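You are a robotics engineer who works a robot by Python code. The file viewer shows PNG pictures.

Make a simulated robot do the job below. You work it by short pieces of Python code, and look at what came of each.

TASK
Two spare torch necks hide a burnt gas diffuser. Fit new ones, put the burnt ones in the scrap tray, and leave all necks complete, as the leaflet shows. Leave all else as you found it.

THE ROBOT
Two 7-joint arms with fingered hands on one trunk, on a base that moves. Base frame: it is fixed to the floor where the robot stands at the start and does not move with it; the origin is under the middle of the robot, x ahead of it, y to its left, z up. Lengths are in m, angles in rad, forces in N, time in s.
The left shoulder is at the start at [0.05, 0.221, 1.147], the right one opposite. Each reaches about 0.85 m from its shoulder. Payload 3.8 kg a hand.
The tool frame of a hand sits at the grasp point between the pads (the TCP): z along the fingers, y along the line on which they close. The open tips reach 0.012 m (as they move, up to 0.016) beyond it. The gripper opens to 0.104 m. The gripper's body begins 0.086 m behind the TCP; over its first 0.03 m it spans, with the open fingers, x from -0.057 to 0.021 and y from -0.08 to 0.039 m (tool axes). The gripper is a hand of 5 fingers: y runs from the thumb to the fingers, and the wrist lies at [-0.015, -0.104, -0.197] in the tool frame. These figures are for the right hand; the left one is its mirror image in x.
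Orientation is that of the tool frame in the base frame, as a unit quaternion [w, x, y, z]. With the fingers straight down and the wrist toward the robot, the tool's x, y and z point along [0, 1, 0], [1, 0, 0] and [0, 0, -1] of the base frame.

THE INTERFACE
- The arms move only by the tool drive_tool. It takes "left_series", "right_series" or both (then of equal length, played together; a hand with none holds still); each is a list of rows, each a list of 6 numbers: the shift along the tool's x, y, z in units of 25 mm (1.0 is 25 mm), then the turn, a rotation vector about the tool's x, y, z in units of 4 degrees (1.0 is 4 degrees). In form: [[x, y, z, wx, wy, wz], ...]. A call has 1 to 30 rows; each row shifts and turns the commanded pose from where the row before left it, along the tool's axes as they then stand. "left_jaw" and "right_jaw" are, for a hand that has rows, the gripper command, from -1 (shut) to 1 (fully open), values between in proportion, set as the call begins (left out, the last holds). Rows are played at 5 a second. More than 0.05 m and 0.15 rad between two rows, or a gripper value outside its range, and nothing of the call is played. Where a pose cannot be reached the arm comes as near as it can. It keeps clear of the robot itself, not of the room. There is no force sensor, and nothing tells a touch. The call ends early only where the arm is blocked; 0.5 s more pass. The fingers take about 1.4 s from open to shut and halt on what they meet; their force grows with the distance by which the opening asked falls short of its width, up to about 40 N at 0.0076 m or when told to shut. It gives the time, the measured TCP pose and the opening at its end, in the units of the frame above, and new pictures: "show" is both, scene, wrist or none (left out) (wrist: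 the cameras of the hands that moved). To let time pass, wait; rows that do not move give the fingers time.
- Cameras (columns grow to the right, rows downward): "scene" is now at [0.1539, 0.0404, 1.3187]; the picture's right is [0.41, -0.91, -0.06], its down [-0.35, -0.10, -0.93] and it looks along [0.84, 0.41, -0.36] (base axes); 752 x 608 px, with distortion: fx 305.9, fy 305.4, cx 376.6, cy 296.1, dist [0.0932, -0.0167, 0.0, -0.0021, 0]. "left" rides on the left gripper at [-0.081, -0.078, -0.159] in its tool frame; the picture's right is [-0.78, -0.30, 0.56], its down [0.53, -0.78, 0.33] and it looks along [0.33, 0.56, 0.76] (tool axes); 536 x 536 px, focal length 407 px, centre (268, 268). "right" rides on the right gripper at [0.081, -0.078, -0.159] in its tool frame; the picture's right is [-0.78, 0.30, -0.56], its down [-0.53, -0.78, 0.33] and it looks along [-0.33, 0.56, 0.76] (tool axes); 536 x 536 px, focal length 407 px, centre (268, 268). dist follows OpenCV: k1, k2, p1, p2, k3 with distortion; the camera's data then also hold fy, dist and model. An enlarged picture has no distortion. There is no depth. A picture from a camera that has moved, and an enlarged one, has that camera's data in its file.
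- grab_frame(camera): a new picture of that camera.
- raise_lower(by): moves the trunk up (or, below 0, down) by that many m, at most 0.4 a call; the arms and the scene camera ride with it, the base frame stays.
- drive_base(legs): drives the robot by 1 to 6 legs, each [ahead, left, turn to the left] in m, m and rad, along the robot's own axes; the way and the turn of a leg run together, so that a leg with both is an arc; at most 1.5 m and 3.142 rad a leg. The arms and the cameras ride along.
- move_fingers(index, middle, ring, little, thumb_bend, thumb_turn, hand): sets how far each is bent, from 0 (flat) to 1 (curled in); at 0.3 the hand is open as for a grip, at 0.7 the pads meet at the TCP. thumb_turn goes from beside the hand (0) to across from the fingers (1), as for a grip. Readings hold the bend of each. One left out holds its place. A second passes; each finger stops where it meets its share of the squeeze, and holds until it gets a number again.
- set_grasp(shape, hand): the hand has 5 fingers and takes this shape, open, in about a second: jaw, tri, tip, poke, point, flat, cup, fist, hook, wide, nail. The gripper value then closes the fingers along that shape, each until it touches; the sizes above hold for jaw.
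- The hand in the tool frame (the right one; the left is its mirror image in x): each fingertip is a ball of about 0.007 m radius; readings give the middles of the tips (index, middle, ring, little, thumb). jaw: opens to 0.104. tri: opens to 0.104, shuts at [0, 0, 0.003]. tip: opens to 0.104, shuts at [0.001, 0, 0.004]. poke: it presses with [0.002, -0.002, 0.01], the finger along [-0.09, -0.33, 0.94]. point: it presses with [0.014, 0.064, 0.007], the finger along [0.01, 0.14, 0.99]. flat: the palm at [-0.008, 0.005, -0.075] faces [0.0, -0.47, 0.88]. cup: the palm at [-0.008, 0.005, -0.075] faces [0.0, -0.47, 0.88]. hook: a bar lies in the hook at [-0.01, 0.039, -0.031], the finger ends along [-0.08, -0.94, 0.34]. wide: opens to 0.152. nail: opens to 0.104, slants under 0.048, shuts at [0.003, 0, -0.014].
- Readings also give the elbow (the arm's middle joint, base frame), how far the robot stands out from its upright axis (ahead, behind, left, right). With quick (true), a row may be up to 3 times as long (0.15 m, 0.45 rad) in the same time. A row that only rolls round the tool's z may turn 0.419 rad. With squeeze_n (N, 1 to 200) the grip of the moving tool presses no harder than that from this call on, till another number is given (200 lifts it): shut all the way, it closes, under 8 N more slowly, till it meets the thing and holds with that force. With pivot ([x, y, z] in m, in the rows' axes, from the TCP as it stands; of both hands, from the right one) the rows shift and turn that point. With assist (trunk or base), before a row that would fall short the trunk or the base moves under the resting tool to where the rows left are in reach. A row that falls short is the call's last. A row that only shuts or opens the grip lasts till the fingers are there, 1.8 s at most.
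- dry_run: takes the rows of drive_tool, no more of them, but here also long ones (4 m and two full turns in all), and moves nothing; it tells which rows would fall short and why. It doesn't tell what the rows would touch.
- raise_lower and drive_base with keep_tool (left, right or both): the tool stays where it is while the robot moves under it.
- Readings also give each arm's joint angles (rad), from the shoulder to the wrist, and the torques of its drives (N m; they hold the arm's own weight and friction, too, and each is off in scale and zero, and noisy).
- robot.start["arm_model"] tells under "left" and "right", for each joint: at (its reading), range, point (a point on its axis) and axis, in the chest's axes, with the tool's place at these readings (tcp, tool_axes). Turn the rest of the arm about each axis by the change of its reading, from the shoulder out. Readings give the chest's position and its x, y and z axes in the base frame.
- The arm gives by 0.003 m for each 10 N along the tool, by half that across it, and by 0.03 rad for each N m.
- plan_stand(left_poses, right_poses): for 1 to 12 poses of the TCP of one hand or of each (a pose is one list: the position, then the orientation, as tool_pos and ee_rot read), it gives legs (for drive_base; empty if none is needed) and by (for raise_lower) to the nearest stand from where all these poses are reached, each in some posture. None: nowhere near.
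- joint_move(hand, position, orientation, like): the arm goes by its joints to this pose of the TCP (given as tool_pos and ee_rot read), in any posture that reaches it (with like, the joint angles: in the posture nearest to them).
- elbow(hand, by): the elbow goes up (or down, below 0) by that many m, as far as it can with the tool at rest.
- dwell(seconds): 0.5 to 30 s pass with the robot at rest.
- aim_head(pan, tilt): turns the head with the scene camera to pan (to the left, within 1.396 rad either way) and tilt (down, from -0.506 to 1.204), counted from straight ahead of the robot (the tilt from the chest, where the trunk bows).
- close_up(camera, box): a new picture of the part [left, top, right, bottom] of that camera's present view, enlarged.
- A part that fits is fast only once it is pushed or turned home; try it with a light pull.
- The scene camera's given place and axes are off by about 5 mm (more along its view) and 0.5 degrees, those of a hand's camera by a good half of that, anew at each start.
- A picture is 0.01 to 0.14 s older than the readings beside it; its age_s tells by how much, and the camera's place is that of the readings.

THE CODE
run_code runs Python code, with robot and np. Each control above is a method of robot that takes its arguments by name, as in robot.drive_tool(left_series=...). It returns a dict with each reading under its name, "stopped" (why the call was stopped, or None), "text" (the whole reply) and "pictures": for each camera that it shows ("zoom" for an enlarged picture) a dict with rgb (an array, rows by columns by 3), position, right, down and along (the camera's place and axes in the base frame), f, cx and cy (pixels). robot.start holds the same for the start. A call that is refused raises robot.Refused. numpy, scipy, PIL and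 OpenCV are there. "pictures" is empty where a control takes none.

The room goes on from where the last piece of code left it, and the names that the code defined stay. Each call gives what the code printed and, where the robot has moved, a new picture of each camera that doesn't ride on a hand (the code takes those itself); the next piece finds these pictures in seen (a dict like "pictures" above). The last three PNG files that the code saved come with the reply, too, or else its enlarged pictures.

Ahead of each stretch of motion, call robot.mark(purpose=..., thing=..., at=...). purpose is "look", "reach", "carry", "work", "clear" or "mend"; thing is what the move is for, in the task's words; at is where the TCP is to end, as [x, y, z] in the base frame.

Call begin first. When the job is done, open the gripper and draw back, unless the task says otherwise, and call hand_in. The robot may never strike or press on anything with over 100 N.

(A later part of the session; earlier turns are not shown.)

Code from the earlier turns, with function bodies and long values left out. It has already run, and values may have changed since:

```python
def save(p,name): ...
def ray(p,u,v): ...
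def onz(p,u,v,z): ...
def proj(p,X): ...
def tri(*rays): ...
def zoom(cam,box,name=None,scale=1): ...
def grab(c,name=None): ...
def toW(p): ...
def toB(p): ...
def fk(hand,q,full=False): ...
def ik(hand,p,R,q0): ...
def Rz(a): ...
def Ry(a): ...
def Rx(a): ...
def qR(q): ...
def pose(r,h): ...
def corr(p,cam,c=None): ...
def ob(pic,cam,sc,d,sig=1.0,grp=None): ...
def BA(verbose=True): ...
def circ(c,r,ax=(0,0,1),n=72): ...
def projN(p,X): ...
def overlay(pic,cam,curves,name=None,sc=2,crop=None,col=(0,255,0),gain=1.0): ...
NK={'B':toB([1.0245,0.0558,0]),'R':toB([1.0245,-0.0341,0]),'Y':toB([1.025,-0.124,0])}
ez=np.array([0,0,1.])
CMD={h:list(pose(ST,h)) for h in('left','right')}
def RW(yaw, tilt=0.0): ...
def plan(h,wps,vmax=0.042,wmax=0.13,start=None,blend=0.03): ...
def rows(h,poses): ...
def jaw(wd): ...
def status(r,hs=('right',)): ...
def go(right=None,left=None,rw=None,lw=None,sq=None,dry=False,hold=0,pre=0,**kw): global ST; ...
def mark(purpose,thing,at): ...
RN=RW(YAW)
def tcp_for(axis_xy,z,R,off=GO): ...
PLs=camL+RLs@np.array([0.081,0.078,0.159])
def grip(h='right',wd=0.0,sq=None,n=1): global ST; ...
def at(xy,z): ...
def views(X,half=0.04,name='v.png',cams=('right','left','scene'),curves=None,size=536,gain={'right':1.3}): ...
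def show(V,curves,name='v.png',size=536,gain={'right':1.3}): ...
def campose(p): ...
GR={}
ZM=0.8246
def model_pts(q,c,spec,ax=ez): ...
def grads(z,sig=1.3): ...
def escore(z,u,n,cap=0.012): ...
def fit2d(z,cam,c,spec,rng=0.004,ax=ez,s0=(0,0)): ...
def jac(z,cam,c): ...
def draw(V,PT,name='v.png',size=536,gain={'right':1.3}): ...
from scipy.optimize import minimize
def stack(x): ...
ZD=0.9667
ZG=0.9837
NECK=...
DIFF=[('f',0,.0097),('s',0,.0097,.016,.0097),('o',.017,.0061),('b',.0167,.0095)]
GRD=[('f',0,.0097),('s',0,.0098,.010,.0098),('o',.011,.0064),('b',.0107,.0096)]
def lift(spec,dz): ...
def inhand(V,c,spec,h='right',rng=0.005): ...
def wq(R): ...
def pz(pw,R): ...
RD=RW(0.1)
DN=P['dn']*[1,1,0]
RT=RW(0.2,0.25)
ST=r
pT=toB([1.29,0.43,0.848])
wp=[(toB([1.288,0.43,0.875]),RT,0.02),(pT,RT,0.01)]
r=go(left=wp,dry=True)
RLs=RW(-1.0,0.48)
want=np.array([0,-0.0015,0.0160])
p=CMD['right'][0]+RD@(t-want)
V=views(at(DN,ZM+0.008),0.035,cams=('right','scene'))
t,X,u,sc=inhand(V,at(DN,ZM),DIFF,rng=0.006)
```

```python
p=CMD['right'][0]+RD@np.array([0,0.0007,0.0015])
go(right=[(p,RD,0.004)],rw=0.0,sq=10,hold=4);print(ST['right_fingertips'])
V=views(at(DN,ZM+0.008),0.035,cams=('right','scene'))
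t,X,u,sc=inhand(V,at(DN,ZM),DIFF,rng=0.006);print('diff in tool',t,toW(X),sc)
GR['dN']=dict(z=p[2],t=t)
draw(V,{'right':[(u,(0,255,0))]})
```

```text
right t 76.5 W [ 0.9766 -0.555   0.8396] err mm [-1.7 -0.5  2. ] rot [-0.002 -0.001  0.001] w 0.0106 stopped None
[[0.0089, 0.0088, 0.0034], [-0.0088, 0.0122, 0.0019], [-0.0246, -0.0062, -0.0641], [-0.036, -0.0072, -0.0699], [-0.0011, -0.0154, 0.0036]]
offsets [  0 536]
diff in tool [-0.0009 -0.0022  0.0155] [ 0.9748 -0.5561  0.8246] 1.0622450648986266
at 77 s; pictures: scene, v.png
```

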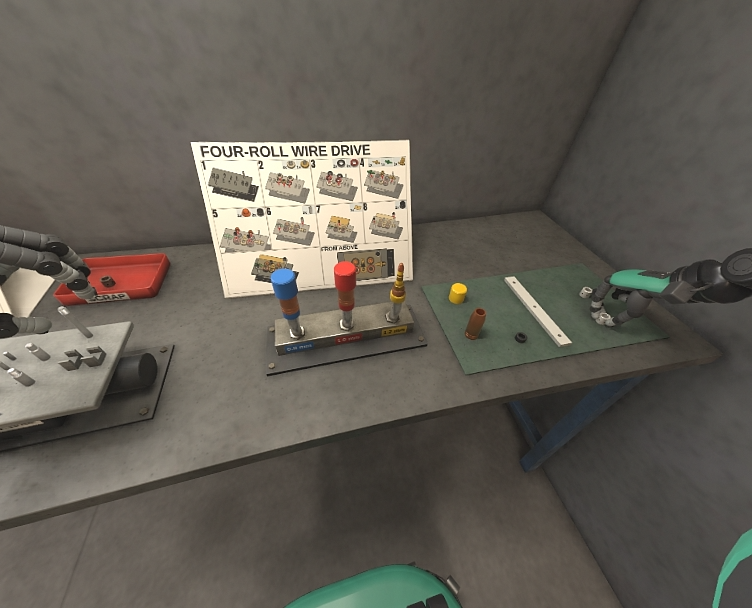

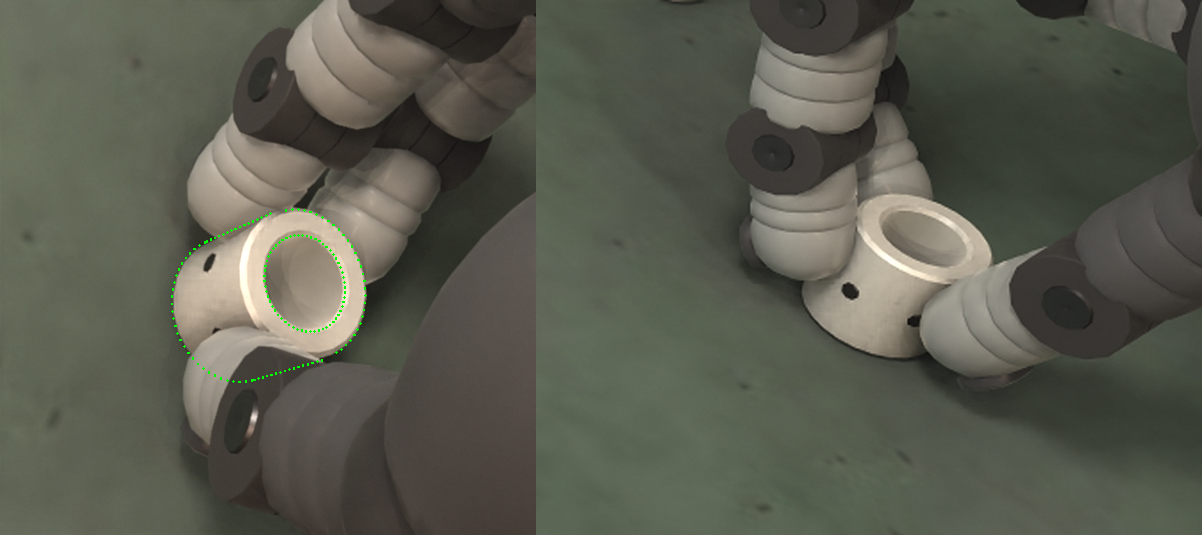

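```python
TIP=[('s',.002,.0054,.016,.0052),('s',.018,.0046,.033,.0045),('s',.034,.0044,.0415,.0026),('f',.0195,.0046),('f',.027,.0046),('b',.042,.0022)]
def align(k,cpart,spec,nspec,half=0.045,zc=None,rng=0.005,cams=('right','left','scene'),tilt=True,V=None):
    """offset of the held part's base point from the neck's axis, each picture compared within itself"""
    cn=at(NK[k],ZD);cpart=np.array(cpart,float)
    if V is None: V=views(at(NK[k],zc or (cpart[2]+0.96)/2),half,cams=cams)
    A=[];b=[];PT={};SN={};SPt={}
    for c,z in V.items():
        sn,scn,un=fit2d(z,c,cn,nspec,0.004)
        Jn=jac(z,c,cn);Jp=jac(z,c,cpart);base=Jp@np.linalg.pinv(Jn)@sn
        sp,scp,up=fit2d(z,c,cpart,spec,rng,s0=base)
        k_=np.linalg.norm(Jp,2);A.append(Jp/k_);b.append((sp-base)/k_);SN[c]=(un,base);PT[c]=[(un,(0,255,255)),(up,(0,255,0))]
        print(' ',c,'scores',round(scn,2),round(scp,2),'neck shift mm',np.round(sn/np.linalg.norm(Jn,2)*1000,1))
    A=np.vstack(A);b=np.concatenate(b);d=np.linalg.lstsq(A,b,rcond=None)[0];print('  resid mm',np.round((A@d-b)*1000,1))
    X=cpart+d;ax=ez
    if tilt:
        Q={c:corr(z,c) for c,z in V.items()}
        def f(x):
            a=np.array([x[3]*.05,x[4]*.05,1]);s=0
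            for c,z in V.items():
                u,n=model_pts(Q[c],X+x[:3]*1e-3,spec,a);s+=escore(z,u+SN[c][1],n)
            return -s
        o=minimize(f,np.zeros(5),method='Powell',bounds=[(-3,3)]*5,options=dict(xtol=.02,ftol=1e-4))
        if o.fun>f(np.zeros(5)): o.x=np.zeros(5)
        X=X+o.x[:3]*1e-3;ax=np.array([o.x[3]*.05,o.x[4]*.05,1]);ax/=np.linalg.norm(ax)
        print('  score',round(-f(np.zeros(5)),2),'->',round(-f(o.x),2))
        for c in V: PT[c][1]=(model_pts(Q[c],X,spec,ax)[0]+SN[c][1],(0,255,0))
    draw(V,PT);off=X-at(NK[k],0);print('  offset W mm',np.round(toW(off)[:2]*1000,2),'z',round(X[2],4),'axis W',np.round(toW(ax)[:2],3))
    return off,ax,V
t=GR['dN']['t'];pH=at(NK['Y'],1.0295)-RN@np.array([t[0],t[1],0])
mark('carry','new gas diffuser to the yellow neck',pH-0.047*ez)
c0=CMD['right'][0]
go(right=[(at(c0,0.865),RD,0.012),(at(0.8*c0+0.2*pH,0.95),RW(0.25)),(at(0.3*c0+0.7*pH,1.05),RW(0.7)),(at(pH,1.052),RN,0.035),(pH,RN,0.012)])
print(ST['right_fingertips'])
off,ax,V=align('Y',at(NK['Y'],1.014),DIFF,NECK+TIP[:2],half=0.055)
```

```text
right t 80.4 W [ 1.0299 -0.1209  1.0303] err mm [2.1 0.8 0.8] rot [0.002 0.003 0.001] w 0.0096 stopped None
[[0.0089, 0.0088, 0.0034], [-0.0088, 0.0122, 0.0019], [-0.0255, -0.0038, -0.0664], [-0.0373, -0.0061, -0.071], [0.0003, -0.0152, 0.0029]]
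offsets [   0  536 1072]
  right scores 1.38 0.9 neck shift mm [-1.7 -0.3]
  left scores 1.35 1.13 neck shift mm [ 0. -0.]
  scene scores 1.59 1.13 neck shift mm [0.1 0.1]
  resid mm [ 0.6 -0.2  0.6 -0.1 -0.2  0.2]
  score 2.61 -> 2.18
  offset W mm [3.87 1.06] z 1.0145 axis W [-0.017  0.016]
at 80 s; pictures: scene, v.png
```

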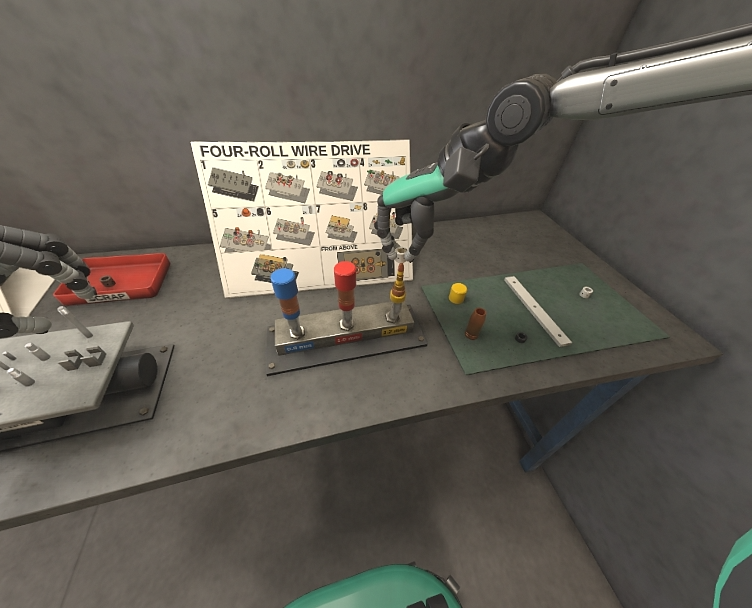

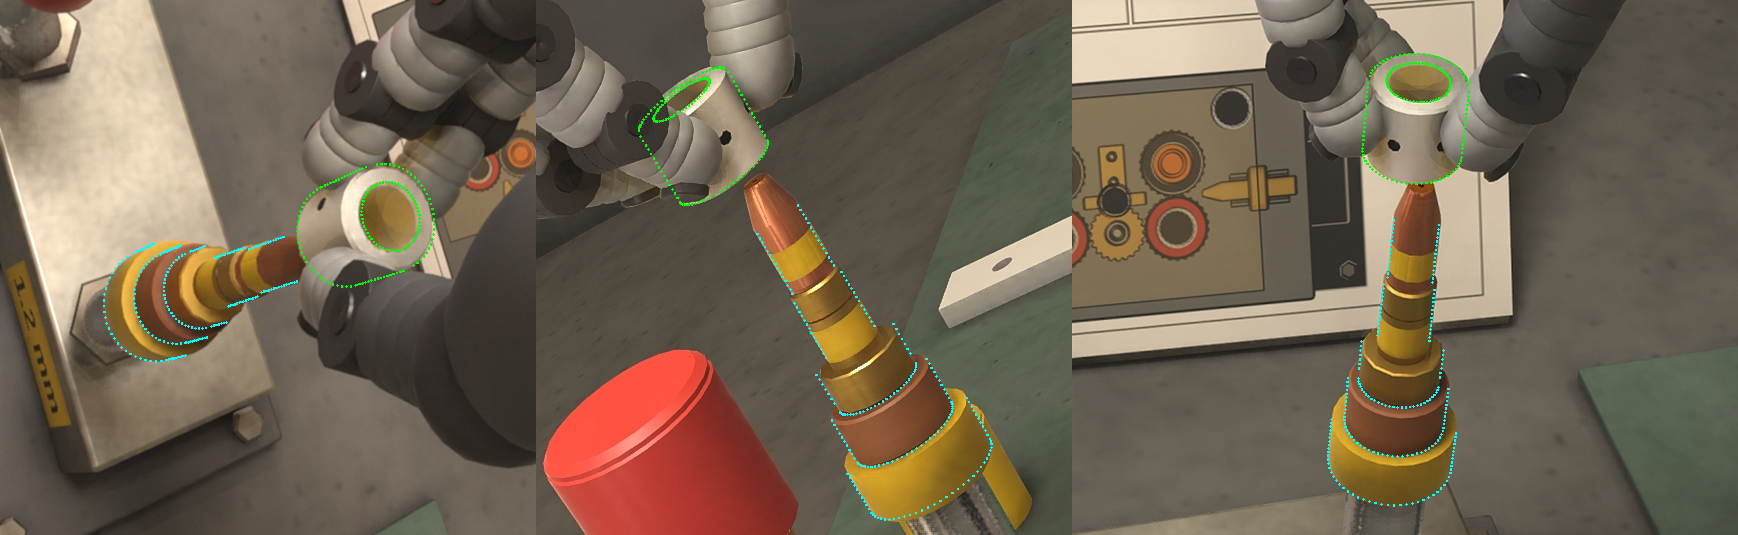

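```python
def nudge(off,dz,R=None,sp=0.005,first=0.0):
    p0=CMD['right'][0];p1=p0-np.array([off[0],off[1],0])+first*ez;p2=at(p1,p0[2]+dz)
    return go(right=[(p1,R if R is not None else CMD['right'][1],0.004),(p2,None,sp)])
nudge(off,-0.010,first=-0.002)
off,ax,V=align('Y',at(NK['Y'],1.0045),DIFF,NECK+TIP[:2],half=0.048,rng=0.003)
```

```text
right t 81.7 W [ 1.0242 -0.1227  1.0209] err mm [0.2 0.  1.4] rot [ 0.002  0.003 -0.001] w 0.0096 stopped None
offsets [   0  536 1072]
  right scores 1.18 1.06 neck shift mm [-0.6 -0.9]
  left scores 1.27 0.99 neck shift mm [-0.  -0.1]
  scene scores 1.5 1.08 neck shift mm [ 0.1 -0. ]
  resid mm [ 0.4 -0.2  0.4  0.  -0.   0.1]
  score 2.38 -> 2.09
  offset W mm [-0.96 -0.72] z 1.0054 axis W [-0.028  0.016]
at 82 s; pictures: scene, v.png
```

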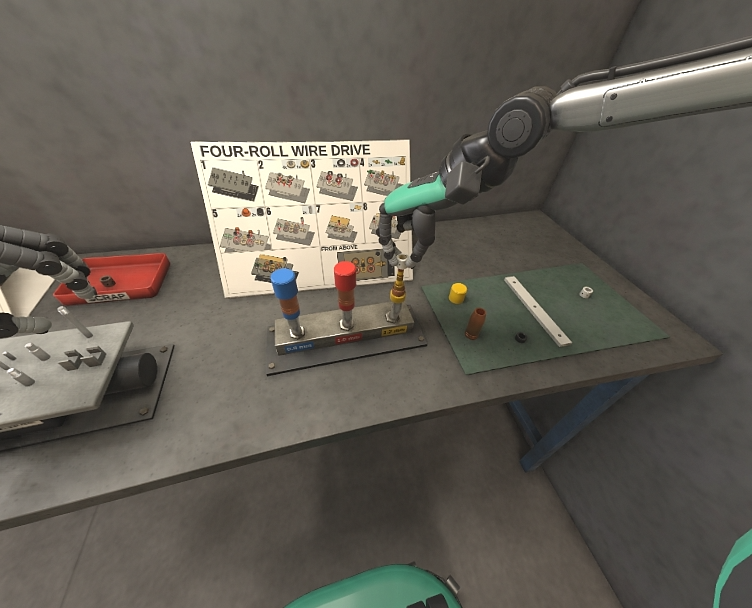

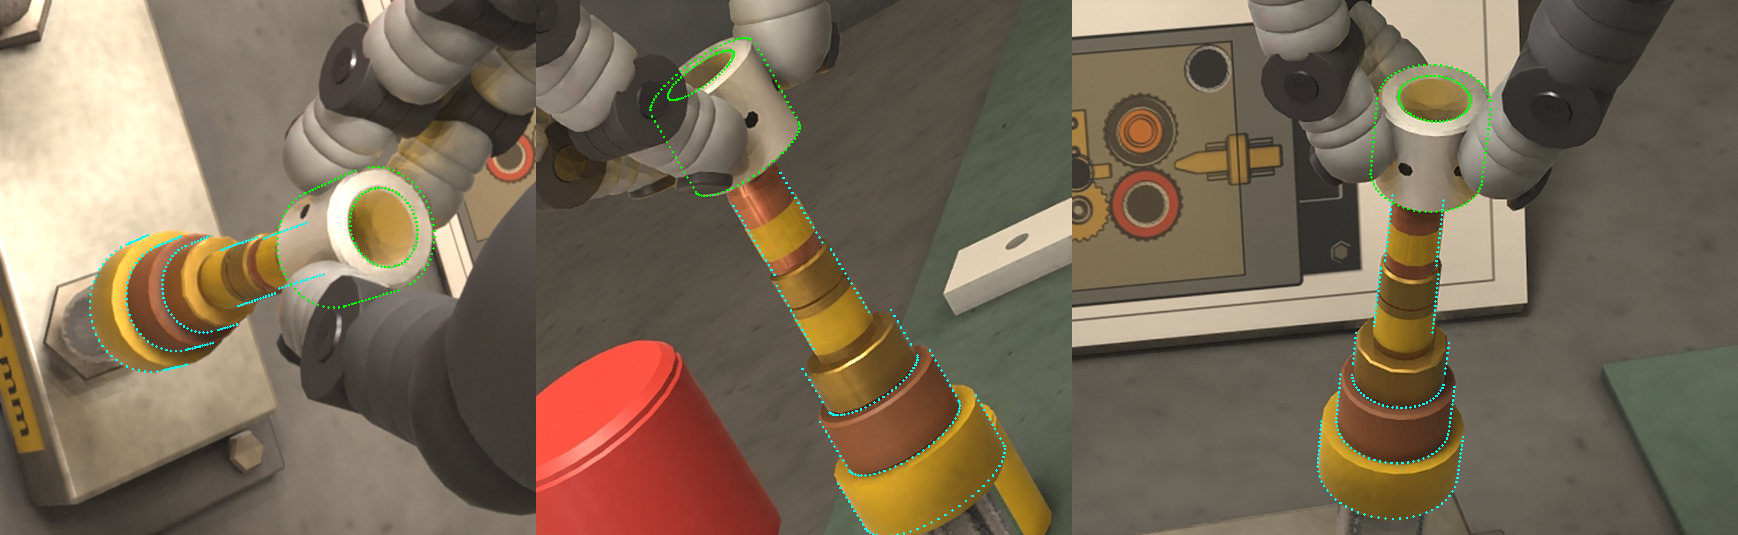

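```python
nudge(off*0.8,-0.019,first=-0.003,sp=0.006)
off,ax,V=align('Y',at(NK['Y'],0.9865),DIFF,NECK+TIP[:1],half=0.04,rng=0.003)
```

```text
right t 83.2 W [ 1.0257 -0.1212  1.0029] err mm [1.  0.9 2.4] rot [ 0.002  0.003 -0.001] w 0.0096 stopped None
offsets [   0  536 1072]
  right scores 1.18 1.04 neck shift mm [-0.9 -0.8]
  left scores 1.14 0.86 neck shift mm [0.4 0.6]
  scene scores 1.38 1.09 neck shift mm [0.  0.2]
  resid mm [ 0.5 -0.2  0.6  0.  -0.1  0. ]
  score 1.96 -> 1.88
  offset W mm [-0.93  0.23] z 0.9879 axis W [-0.022  0.047]
at 83 s; pictures: scene, v.png
```

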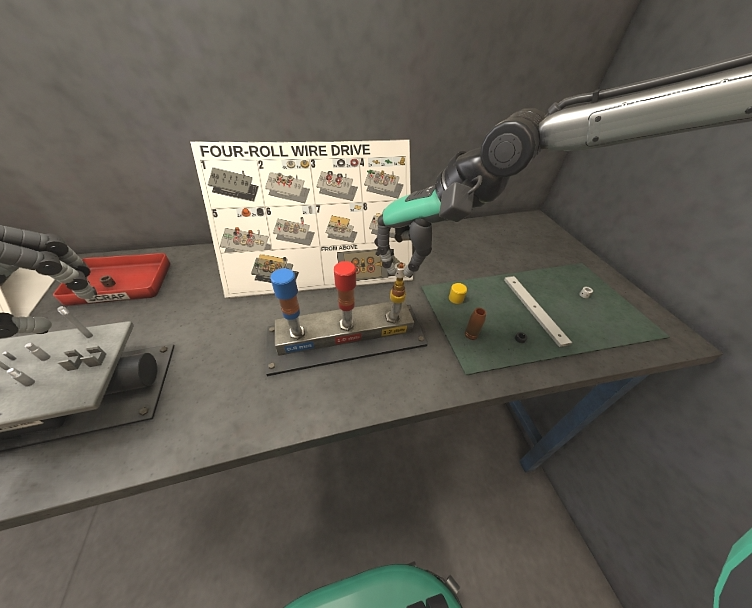

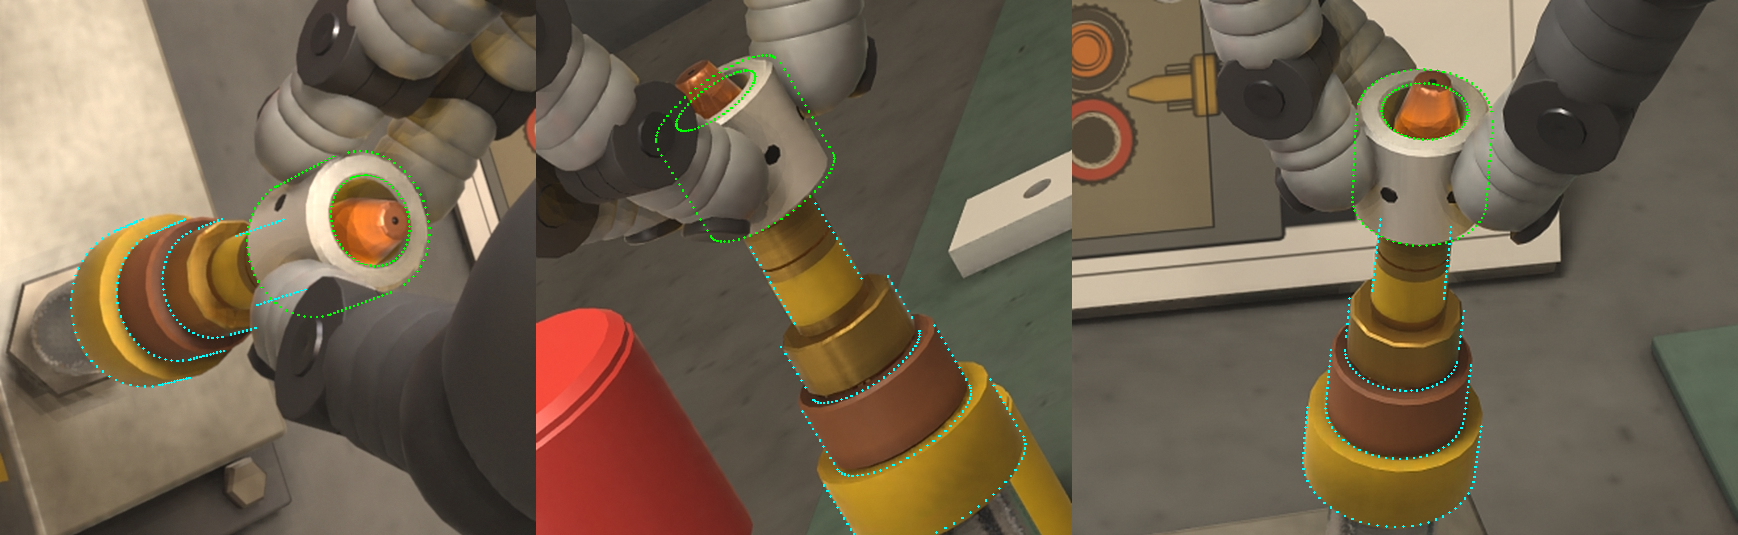

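```python
mark('work','new gas diffuser on the yellow neck',CMD['right'][0]-0.022*ez)
nudge(off*0.6,-0.0222,first=-0.002,sp=0.005)
print(ST['right_fingertips'])
off,ax,V=align('Y',at(NK['Y'],ZD),DIFF,NECK[:4],half=0.04,rng=0.003,zc=0.975)
```

```text
right t 84.7 W [ 1.0252 -0.1235  0.9813] err mm [-0.1 -1.2  3. ] rot [ 0.001  0.002 -0.001] w 0.0096 stopped None
[[0.0089, 0.0088, 0.0034], [-0.0088, 0.0122, 0.0019], [-0.0255, -0.0038, -0.0664], [-0.0373, -0.0061, -0.071], [0.0001, -0.0139, 0.0034]]
offsets [   0  536 1072]
  right scores 1.26 0.91 neck shift mm [-1.5  0.1]
  left scores 1.05 0.82 neck shift mm [ 0.1 -0.2]
  scene scores 1.33 1.06 neck shift mm [0.  0.2]
  resid mm [ 0.3 -0.1  0.2 -0.  -0.   0.1]
  score 2.5 -> 2.38
  offset W mm [-0.12 -0.22] z 0.9666 axis W [-0.012 -0.003]
at 85 s; pictures: scene, v.png
```

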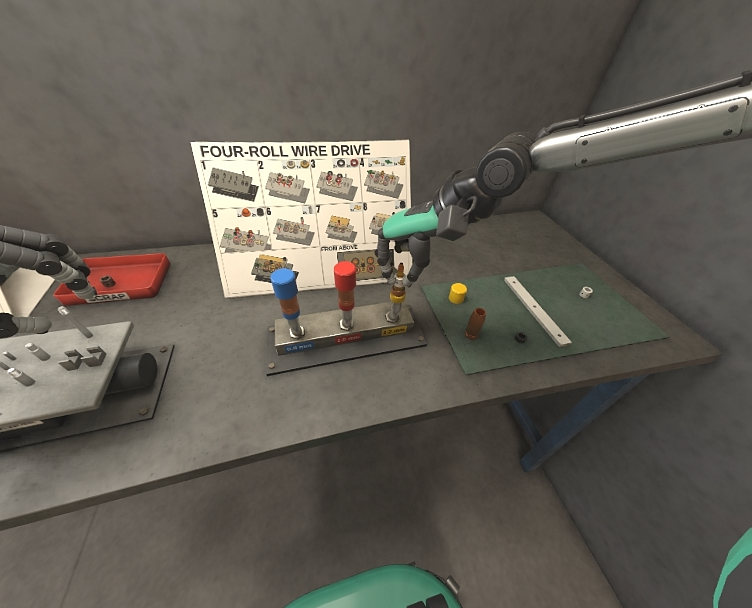

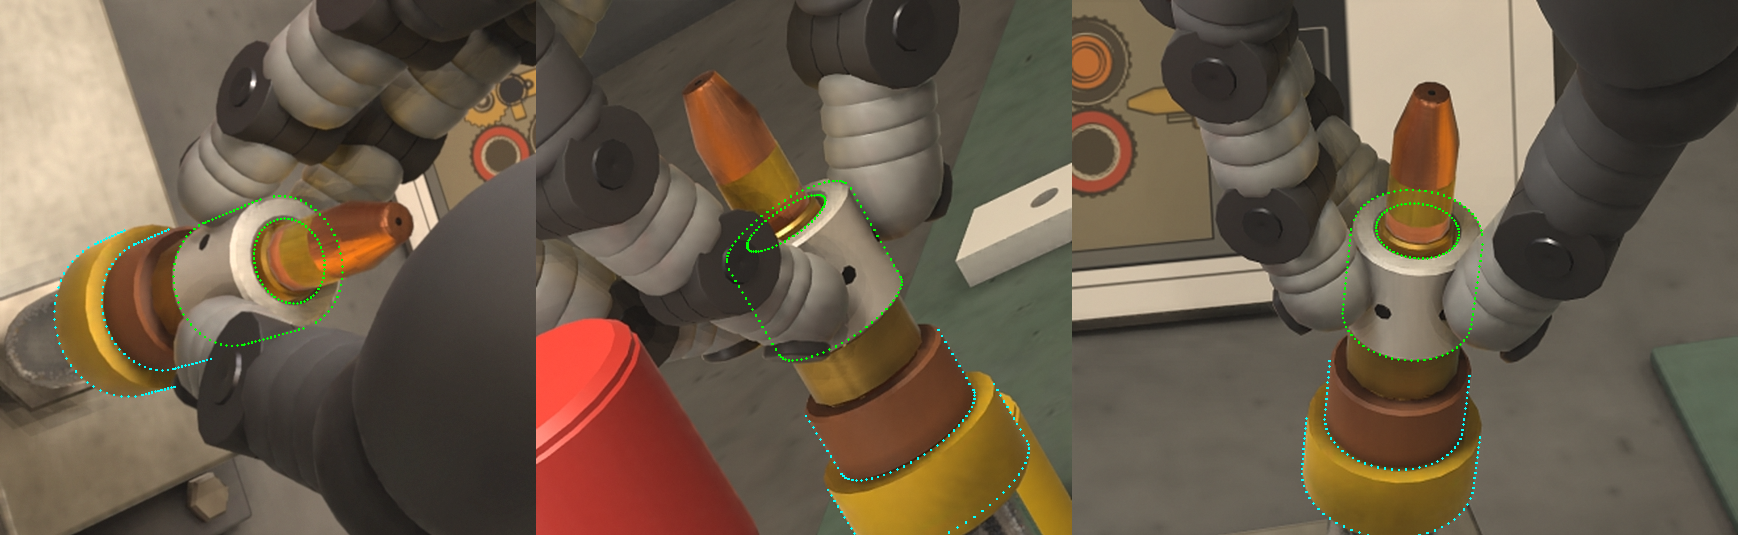

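```python
CMD['right'][0]=CMD['right'][0]+0.0017*ez   # book-keeping only: offset since the trunk move
BIAS=toW(CMD['right'][0]-at(NK['Y'],0))[:2]+toW(RN@np.array([t[0],t[1],0]))[:2];print('bias at Y',BIAS)
mark('clear','new gas diffuser on the yellow neck',at(NK['Y'],1.04))
grip(wd=0.034)
g=GR['grdY']['xy']-RN@np.array([0,-0.0015,0]);p=at(g,ZM+0.032)
c0=CMD['right'][0]
mark('reach','guard ring of the yellow neck',at(g,ZM+0.012))
go(right=[(at(c0,1.04),RN,0.02),(at(0.45*c0+0.55*g,1.03),RN,0.04),(at(g,0.93),RN),(p,RN,0.03)])
V=views(at(g,ZM+0.008),0.04,cams=('right','scene'))
t,X,u,sc=inhand(V,at(GR['grdY']['xy'],ZM),GRD);print('guard in tool',t,toW(X),sc)
draw(V,{'right':[(u,(0,255,0))]})
Vn=views(at(NK['Y'],0.975),0.045,name='w.png',cams=('left','scene'))
```

```text
bias at Y [-0.0025 -0.0006]
right t 86.4 W [ 1.0253 -0.1231  0.9805] err mm [ 0.  -0.8  0.5] rot [ 0.002  0.003 -0.001] w 0.0338 stopped None
 tips [0.0093, 0.0245, 0.0045] [-0.0098, 0.0246, 0.004] [-0.001, -0.0251, 0.0037]
right t 89.8 W [ 0.966  -0.3701  0.8576] err mm [-1.1 -0.7  1. ] rot [ 0.002  0.003 -0.001] w 0.0338 stopped None
offsets [  0 536]
guard in tool [-0.0004  0.0002  0.0343] [ 0.9676 -0.3685  0.8246] 0.9716668274453403
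offsets [  0 536]
at 90 s; pictures: scene, v.png, w.png
```

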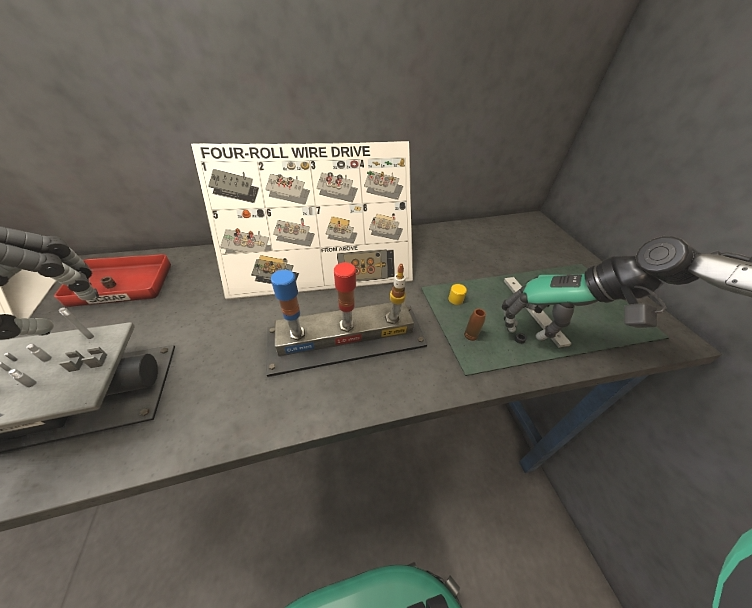

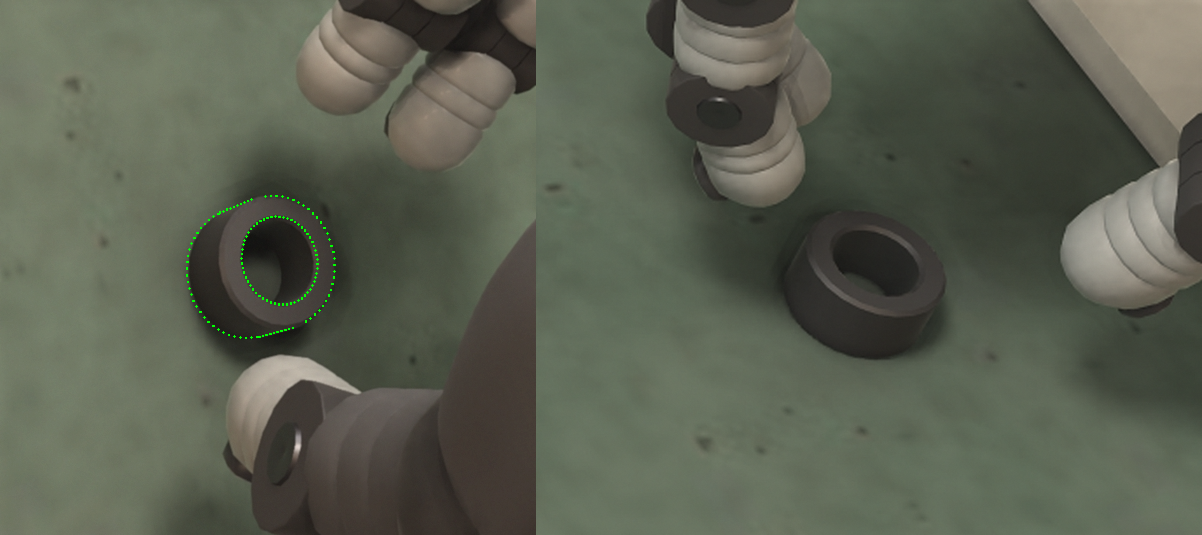

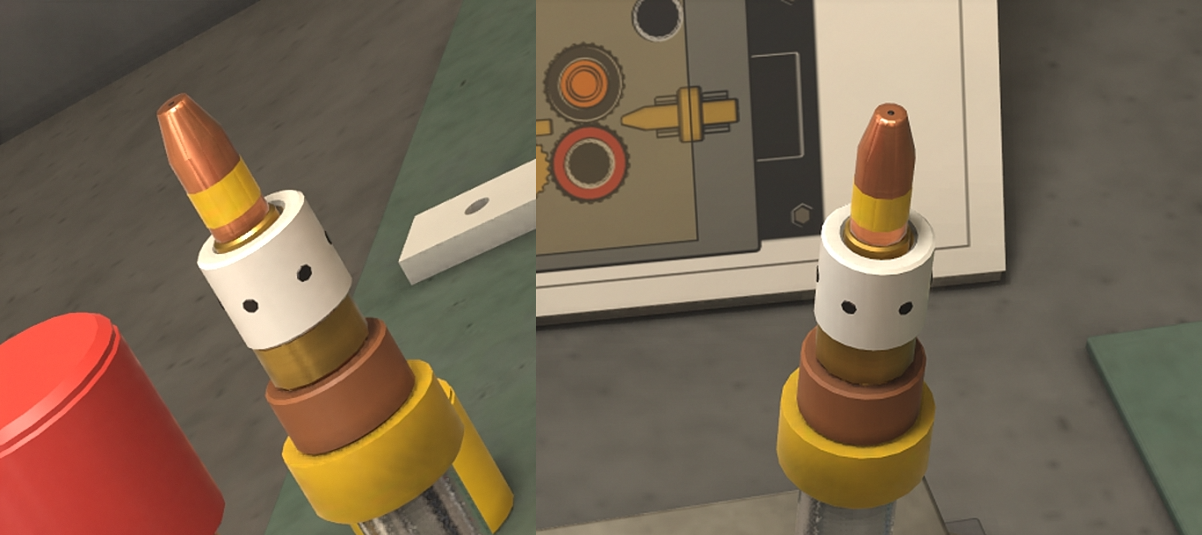

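```python
p=CMD['right'][0]+RN@np.array([0,0.0013,0.0208])
go(right=[(p+0.008*ez,RN,0.01),(p,RN,0.005)]);print(ST['right_fingertips'])
grip(sq=10)
V=views(at(g,ZM+0.008),0.035,cams=('right','left','scene'))
t,X,u,sc=inhand(V,at(GR['grdY']['xy'],ZM),GRD);print('guard in tool',t,toW(X),sc)
draw(V,{'right':[(u,(0,255,0))]})
```

```text
right t 91.3 W [ 0.9682 -0.3665  0.8375] err mm [0.2 1.9 1.7] rot [ 0.001  0.002 -0.001] w 0.0338 stopped None
[[0.0093, 0.0245, 0.0045], [-0.0098, 0.0246, 0.004], [-0.0256, -0.0075, -0.0544], [-0.0372, -0.0081, -0.0625], [-0.001, -0.0251, 0.0037]]
right t 92.6 W [ 0.968  -0.3665  0.8373] err mm [0.  1.9 1.5] rot [ 0.002  0.003 -0.001] w 0.0123 stopped None
 tips [0.0091, 0.0098, 0.0041] [-0.009, 0.0111, 0.0033] [0.0005, -0.0163, 0.003]
offsets [   0  536 1072]
guard in tool [ 0.0008 -0.0042  0.0112] [ 0.9638 -0.3695  0.8246] 0.8074207274308333
at 93 s; pictures: scene, v.png
```

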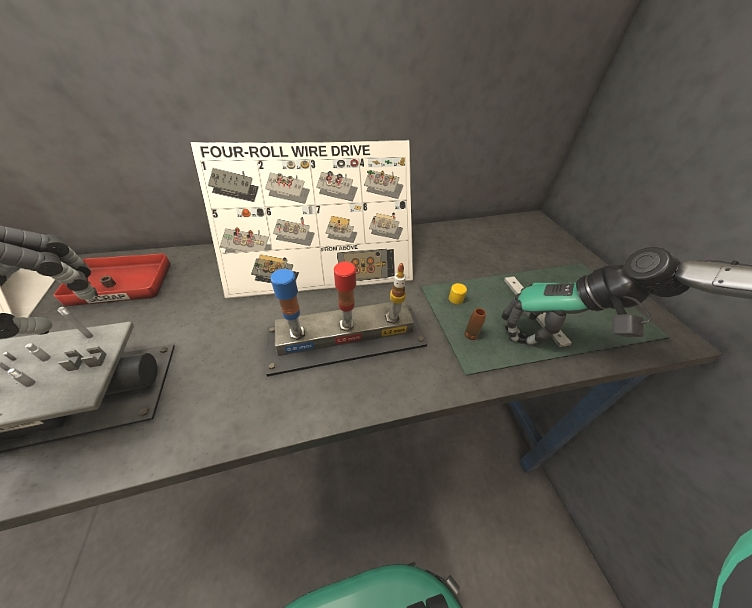

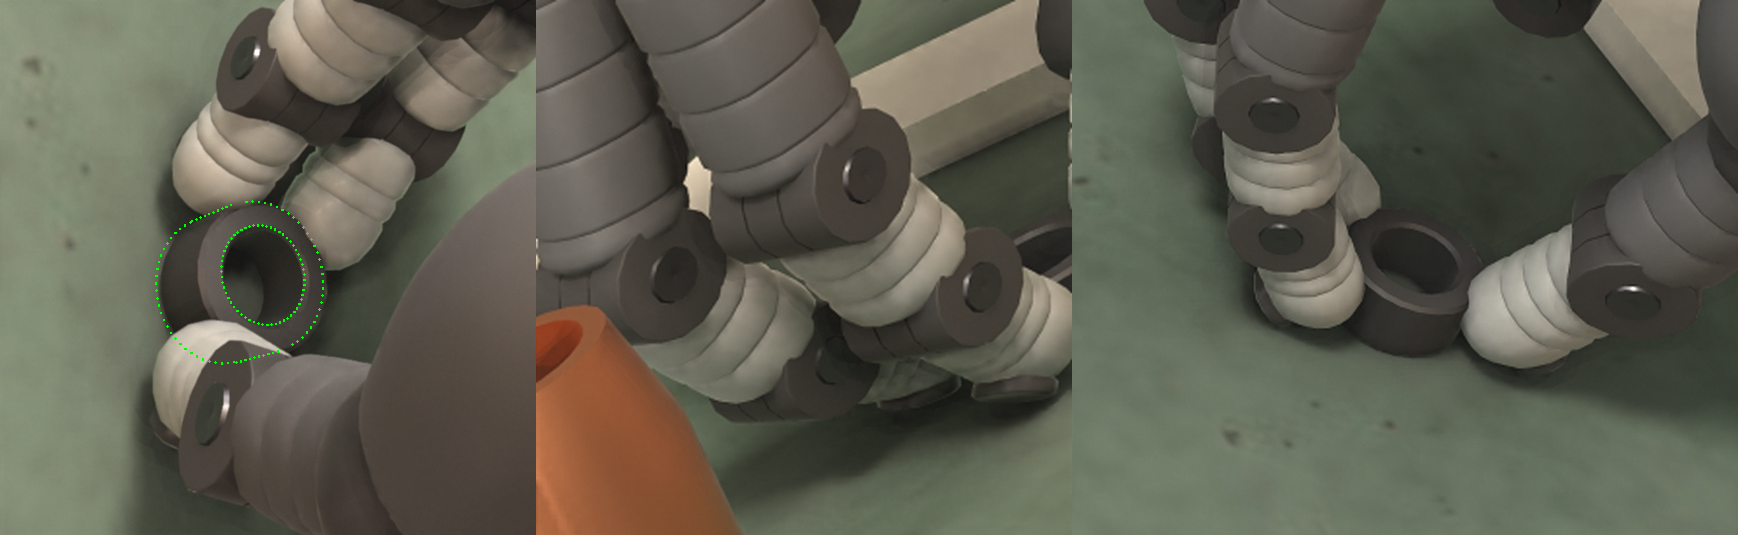

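```python
c0=CMD['right'][0].copy()
mark('carry','guard ring to the yellow neck',at(NK['Y'],0.997))
go(right=[(c0+0.02*ez,RN,0.006)]);print(ST['right_fingertips'])
V=views(at(g,ZM+0.028),0.035,cams=('right','scene'))
t,X,u,sc=inhand(V,at(GR['grdY']['xy'],ZM+0.019),GRD);print('guard in tool',t,toW(X),sc)
draw(V,{'right':[(u,(0,255,0))]})
```

```text
right t 94.1 W [ 0.9676 -0.3693  0.8568] err mm [-0.4 -0.9  1. ] rot [ 0.002  0.003 -0.001] w 0.0109 stopped None
[[0.0091, 0.0098, 0.0041], [-0.009, 0.0111, 0.0033], [-0.0246, -0.0053, -0.0655], [-0.0373, -0.0065, -0.0698], [0.0001, -0.0159, 0.0034]]
offsets [  0 536]
guard in tool [-0.0008 -0.002   0.0136] [ 0.9671 -0.3721  0.8436] 0.7773110310496923
at 94 s; pictures: scene, v.png
```

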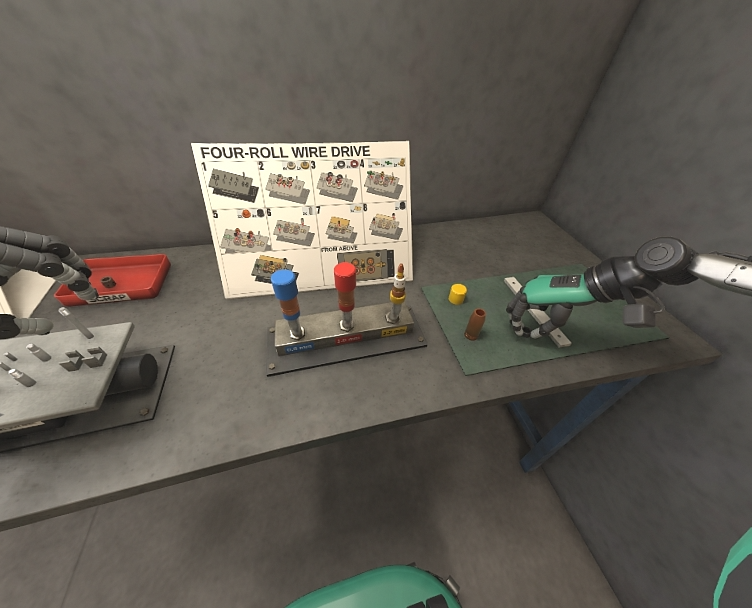

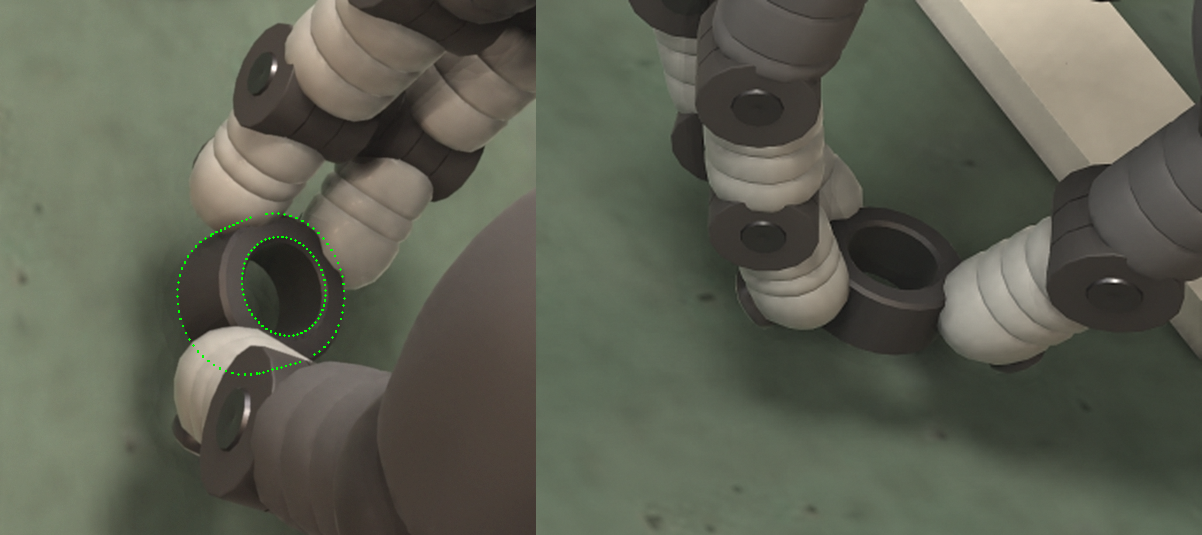

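```python
def over(k,t,zb,bias=None):
    b=BIAS if bias is None else bias
    return at(NK[k],zb+t[2]-0.0008)-RN@np.array([t[0],t[1],0])+toB([b[0],b[1],0])
pH=over('Y',t,1.013);c0=CMD['right'][0].copy()
go(right=[(at(c0,0.92),RN,0.03),(at(0.5*c0+0.5*pH,1.045),RN),(at(pH,1.048),RN,0.03),(pH,RN,0.012)])
print(ST['right_fingertips'])
NDIFF=NECK+DIFF[:2]
off,ax,V=align('Y',at(NK['Y'],1.013),GRD,NDIFF+TIP[1:2],half=0.05)
```

```text
right t 97.2 W [ 1.0235 -0.124   1.0249] err mm [-1.7 -1.5 -0.9] rot [ 0.     0.004 -0.001] w 0.011 stopped None
[[0.0084, 0.009, 0.004], [-0.009, 0.0111, 0.0033], [-0.0249, -0.0027, -0.0652], [-0.0368, -0.006, -0.0705], [0.0001, -0.0159, 0.0034]]
offsets [   0  536 1072]
  right scores 1.26 0.83 neck shift mm [-1.9 -0.1]
  left scores 1.27 0.79 neck shift mm [ 0.1 -0.1]
  scene scores 1.42 1.16 neck shift mm [0.1 0.2]
  resid mm [ 0.3 -0.1  0.3 -0.  -0.   0.1]
  score 2.69 -> 2.62
  offset W mm [-3.28 -1.88] z 1.0129 axis W [0.006 0.007]
at 97 s; pictures: scene, v.png
```

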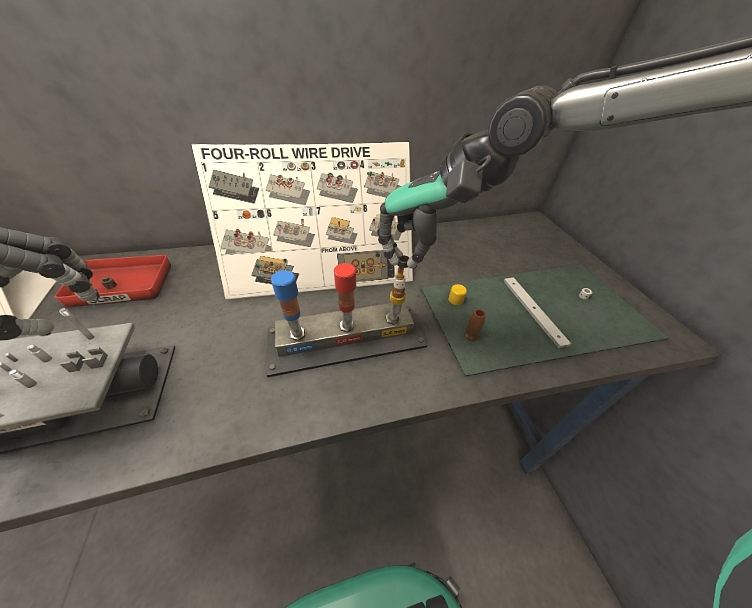

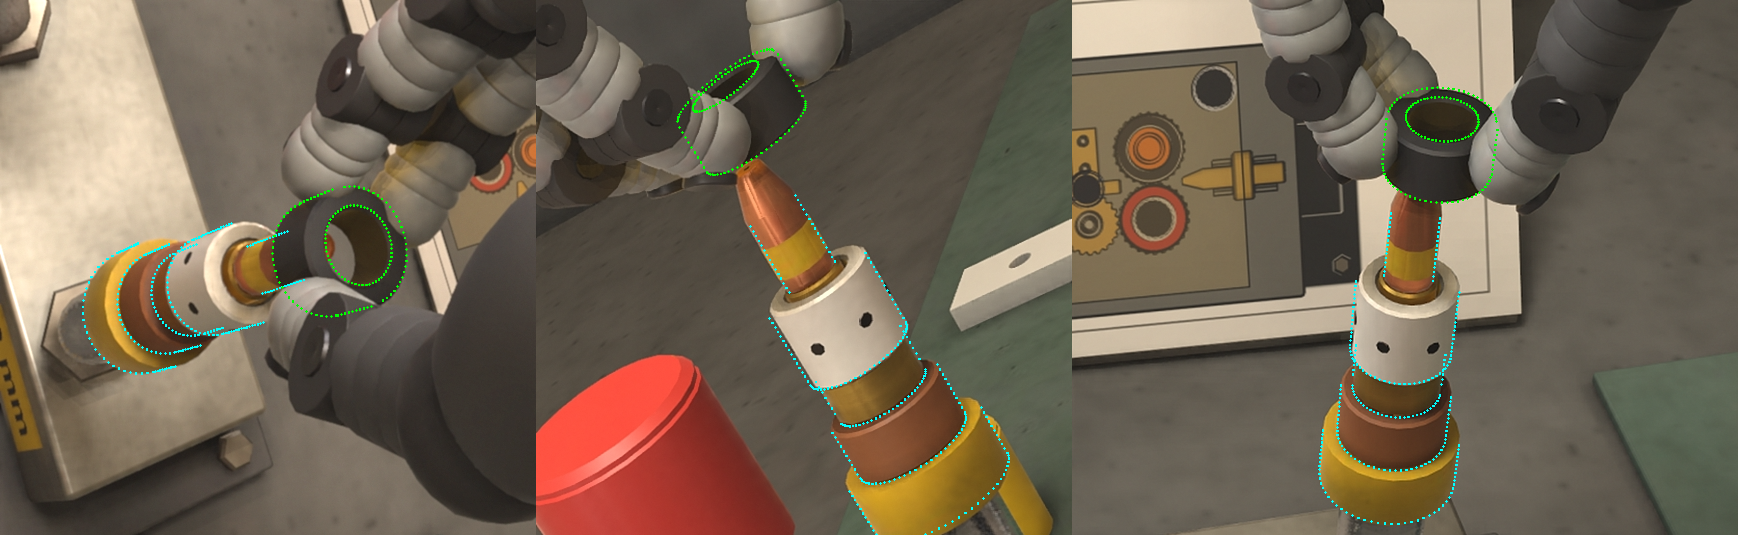

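```python
BIAS=np.array([-0.0005,0.0])
nudge(off*0.9,-0.019,first=-0.002,sp=0.006)
off,ax,V=align('Y',at(NK['Y'],0.994),GRD,NDIFF,half=0.04,rng=0.003)
```

```text
right t 98.7 W [ 1.0261 -0.1201  1.0066] err mm [-2.1  0.8 -0.2] rot [ 0.002  0.003 -0.001] w 0.011 stopped None
offsets [   0  536 1072]
  right scores 1.14 1.04 neck shift mm [-1.6  0.2]
  left scores 1.16 0.69 neck shift mm [ 0.4 -0.3]
  scene scores 1.23 0.88 neck shift mm [0.1 0.2]
  resid mm [ 0.3  0.1  0.5  0.  -0.3 -0.2]
  score 2.27 -> 2.12
  offset W mm [-0.46  1.29] z 0.9936 axis W [-0.004 -0.022]
at 99 s; pictures: scene, v.png
```

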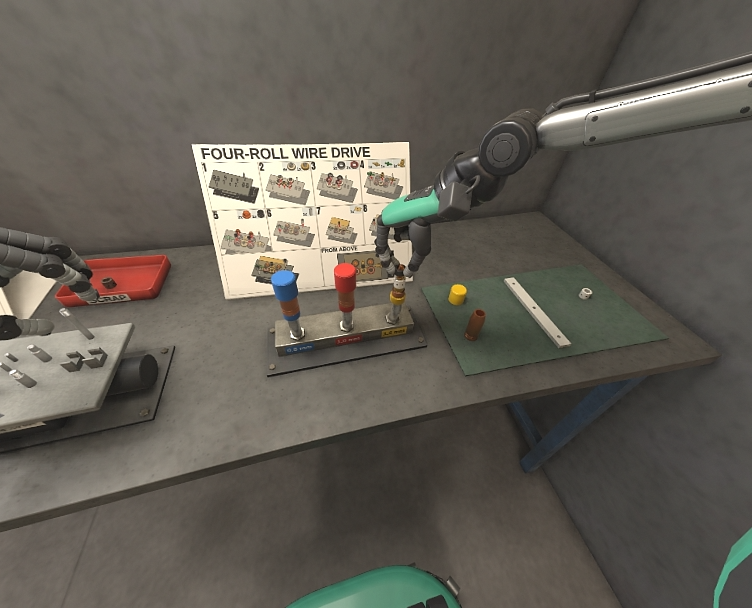

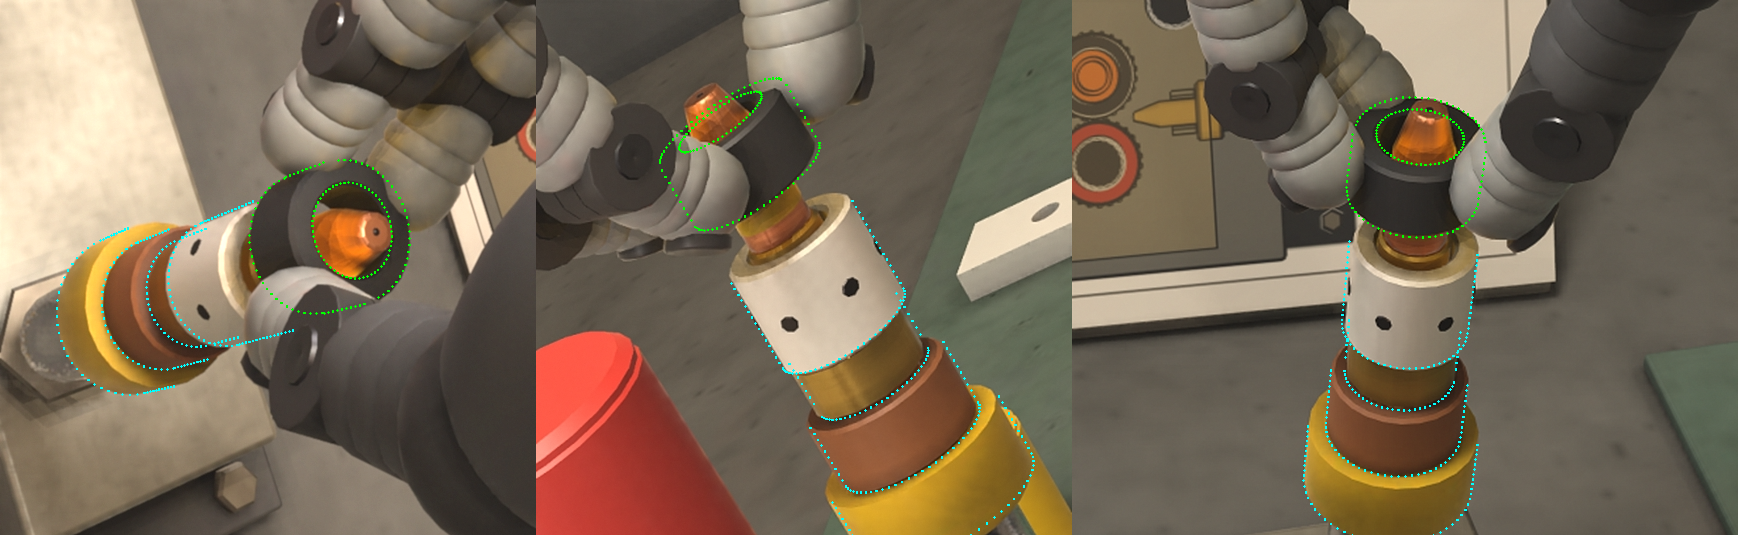

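```python
mark('work','guard ring on the yellow neck',CMD['right'][0]-0.01*ez)
nudge(off*0.7,-0.0097,first=-0.003,sp=0.004)
off,ax,V=align('Y',at(NK['Y'],ZG),GRD,NDIFF,half=0.04,rng=0.003)
```

```text
right t 99.9 W [ 1.0279 -0.1207  0.9966] err mm [-0.6  1.  -0.5] rot [ 0.002  0.003 -0.001] w 0.0107 stopped None
offsets [   0  536 1072]
  right scores 1.13 1.0 neck shift mm [-0.6  0.3]
  left scores 1.21 0.69 neck shift mm [ 0.1 -0.1]
  scene scores 1.26 0.83 neck shift mm [0.  0.2]
  resid mm [ 0.   0.3 -0.1 -0.1 -0.3  0. ]
  score 2.31 -> 2.19
  offset W mm [1.83 0.1 ] z 0.9839 axis W [-0.006 -0.001]
at 100 s; pictures: scene, v.png
```

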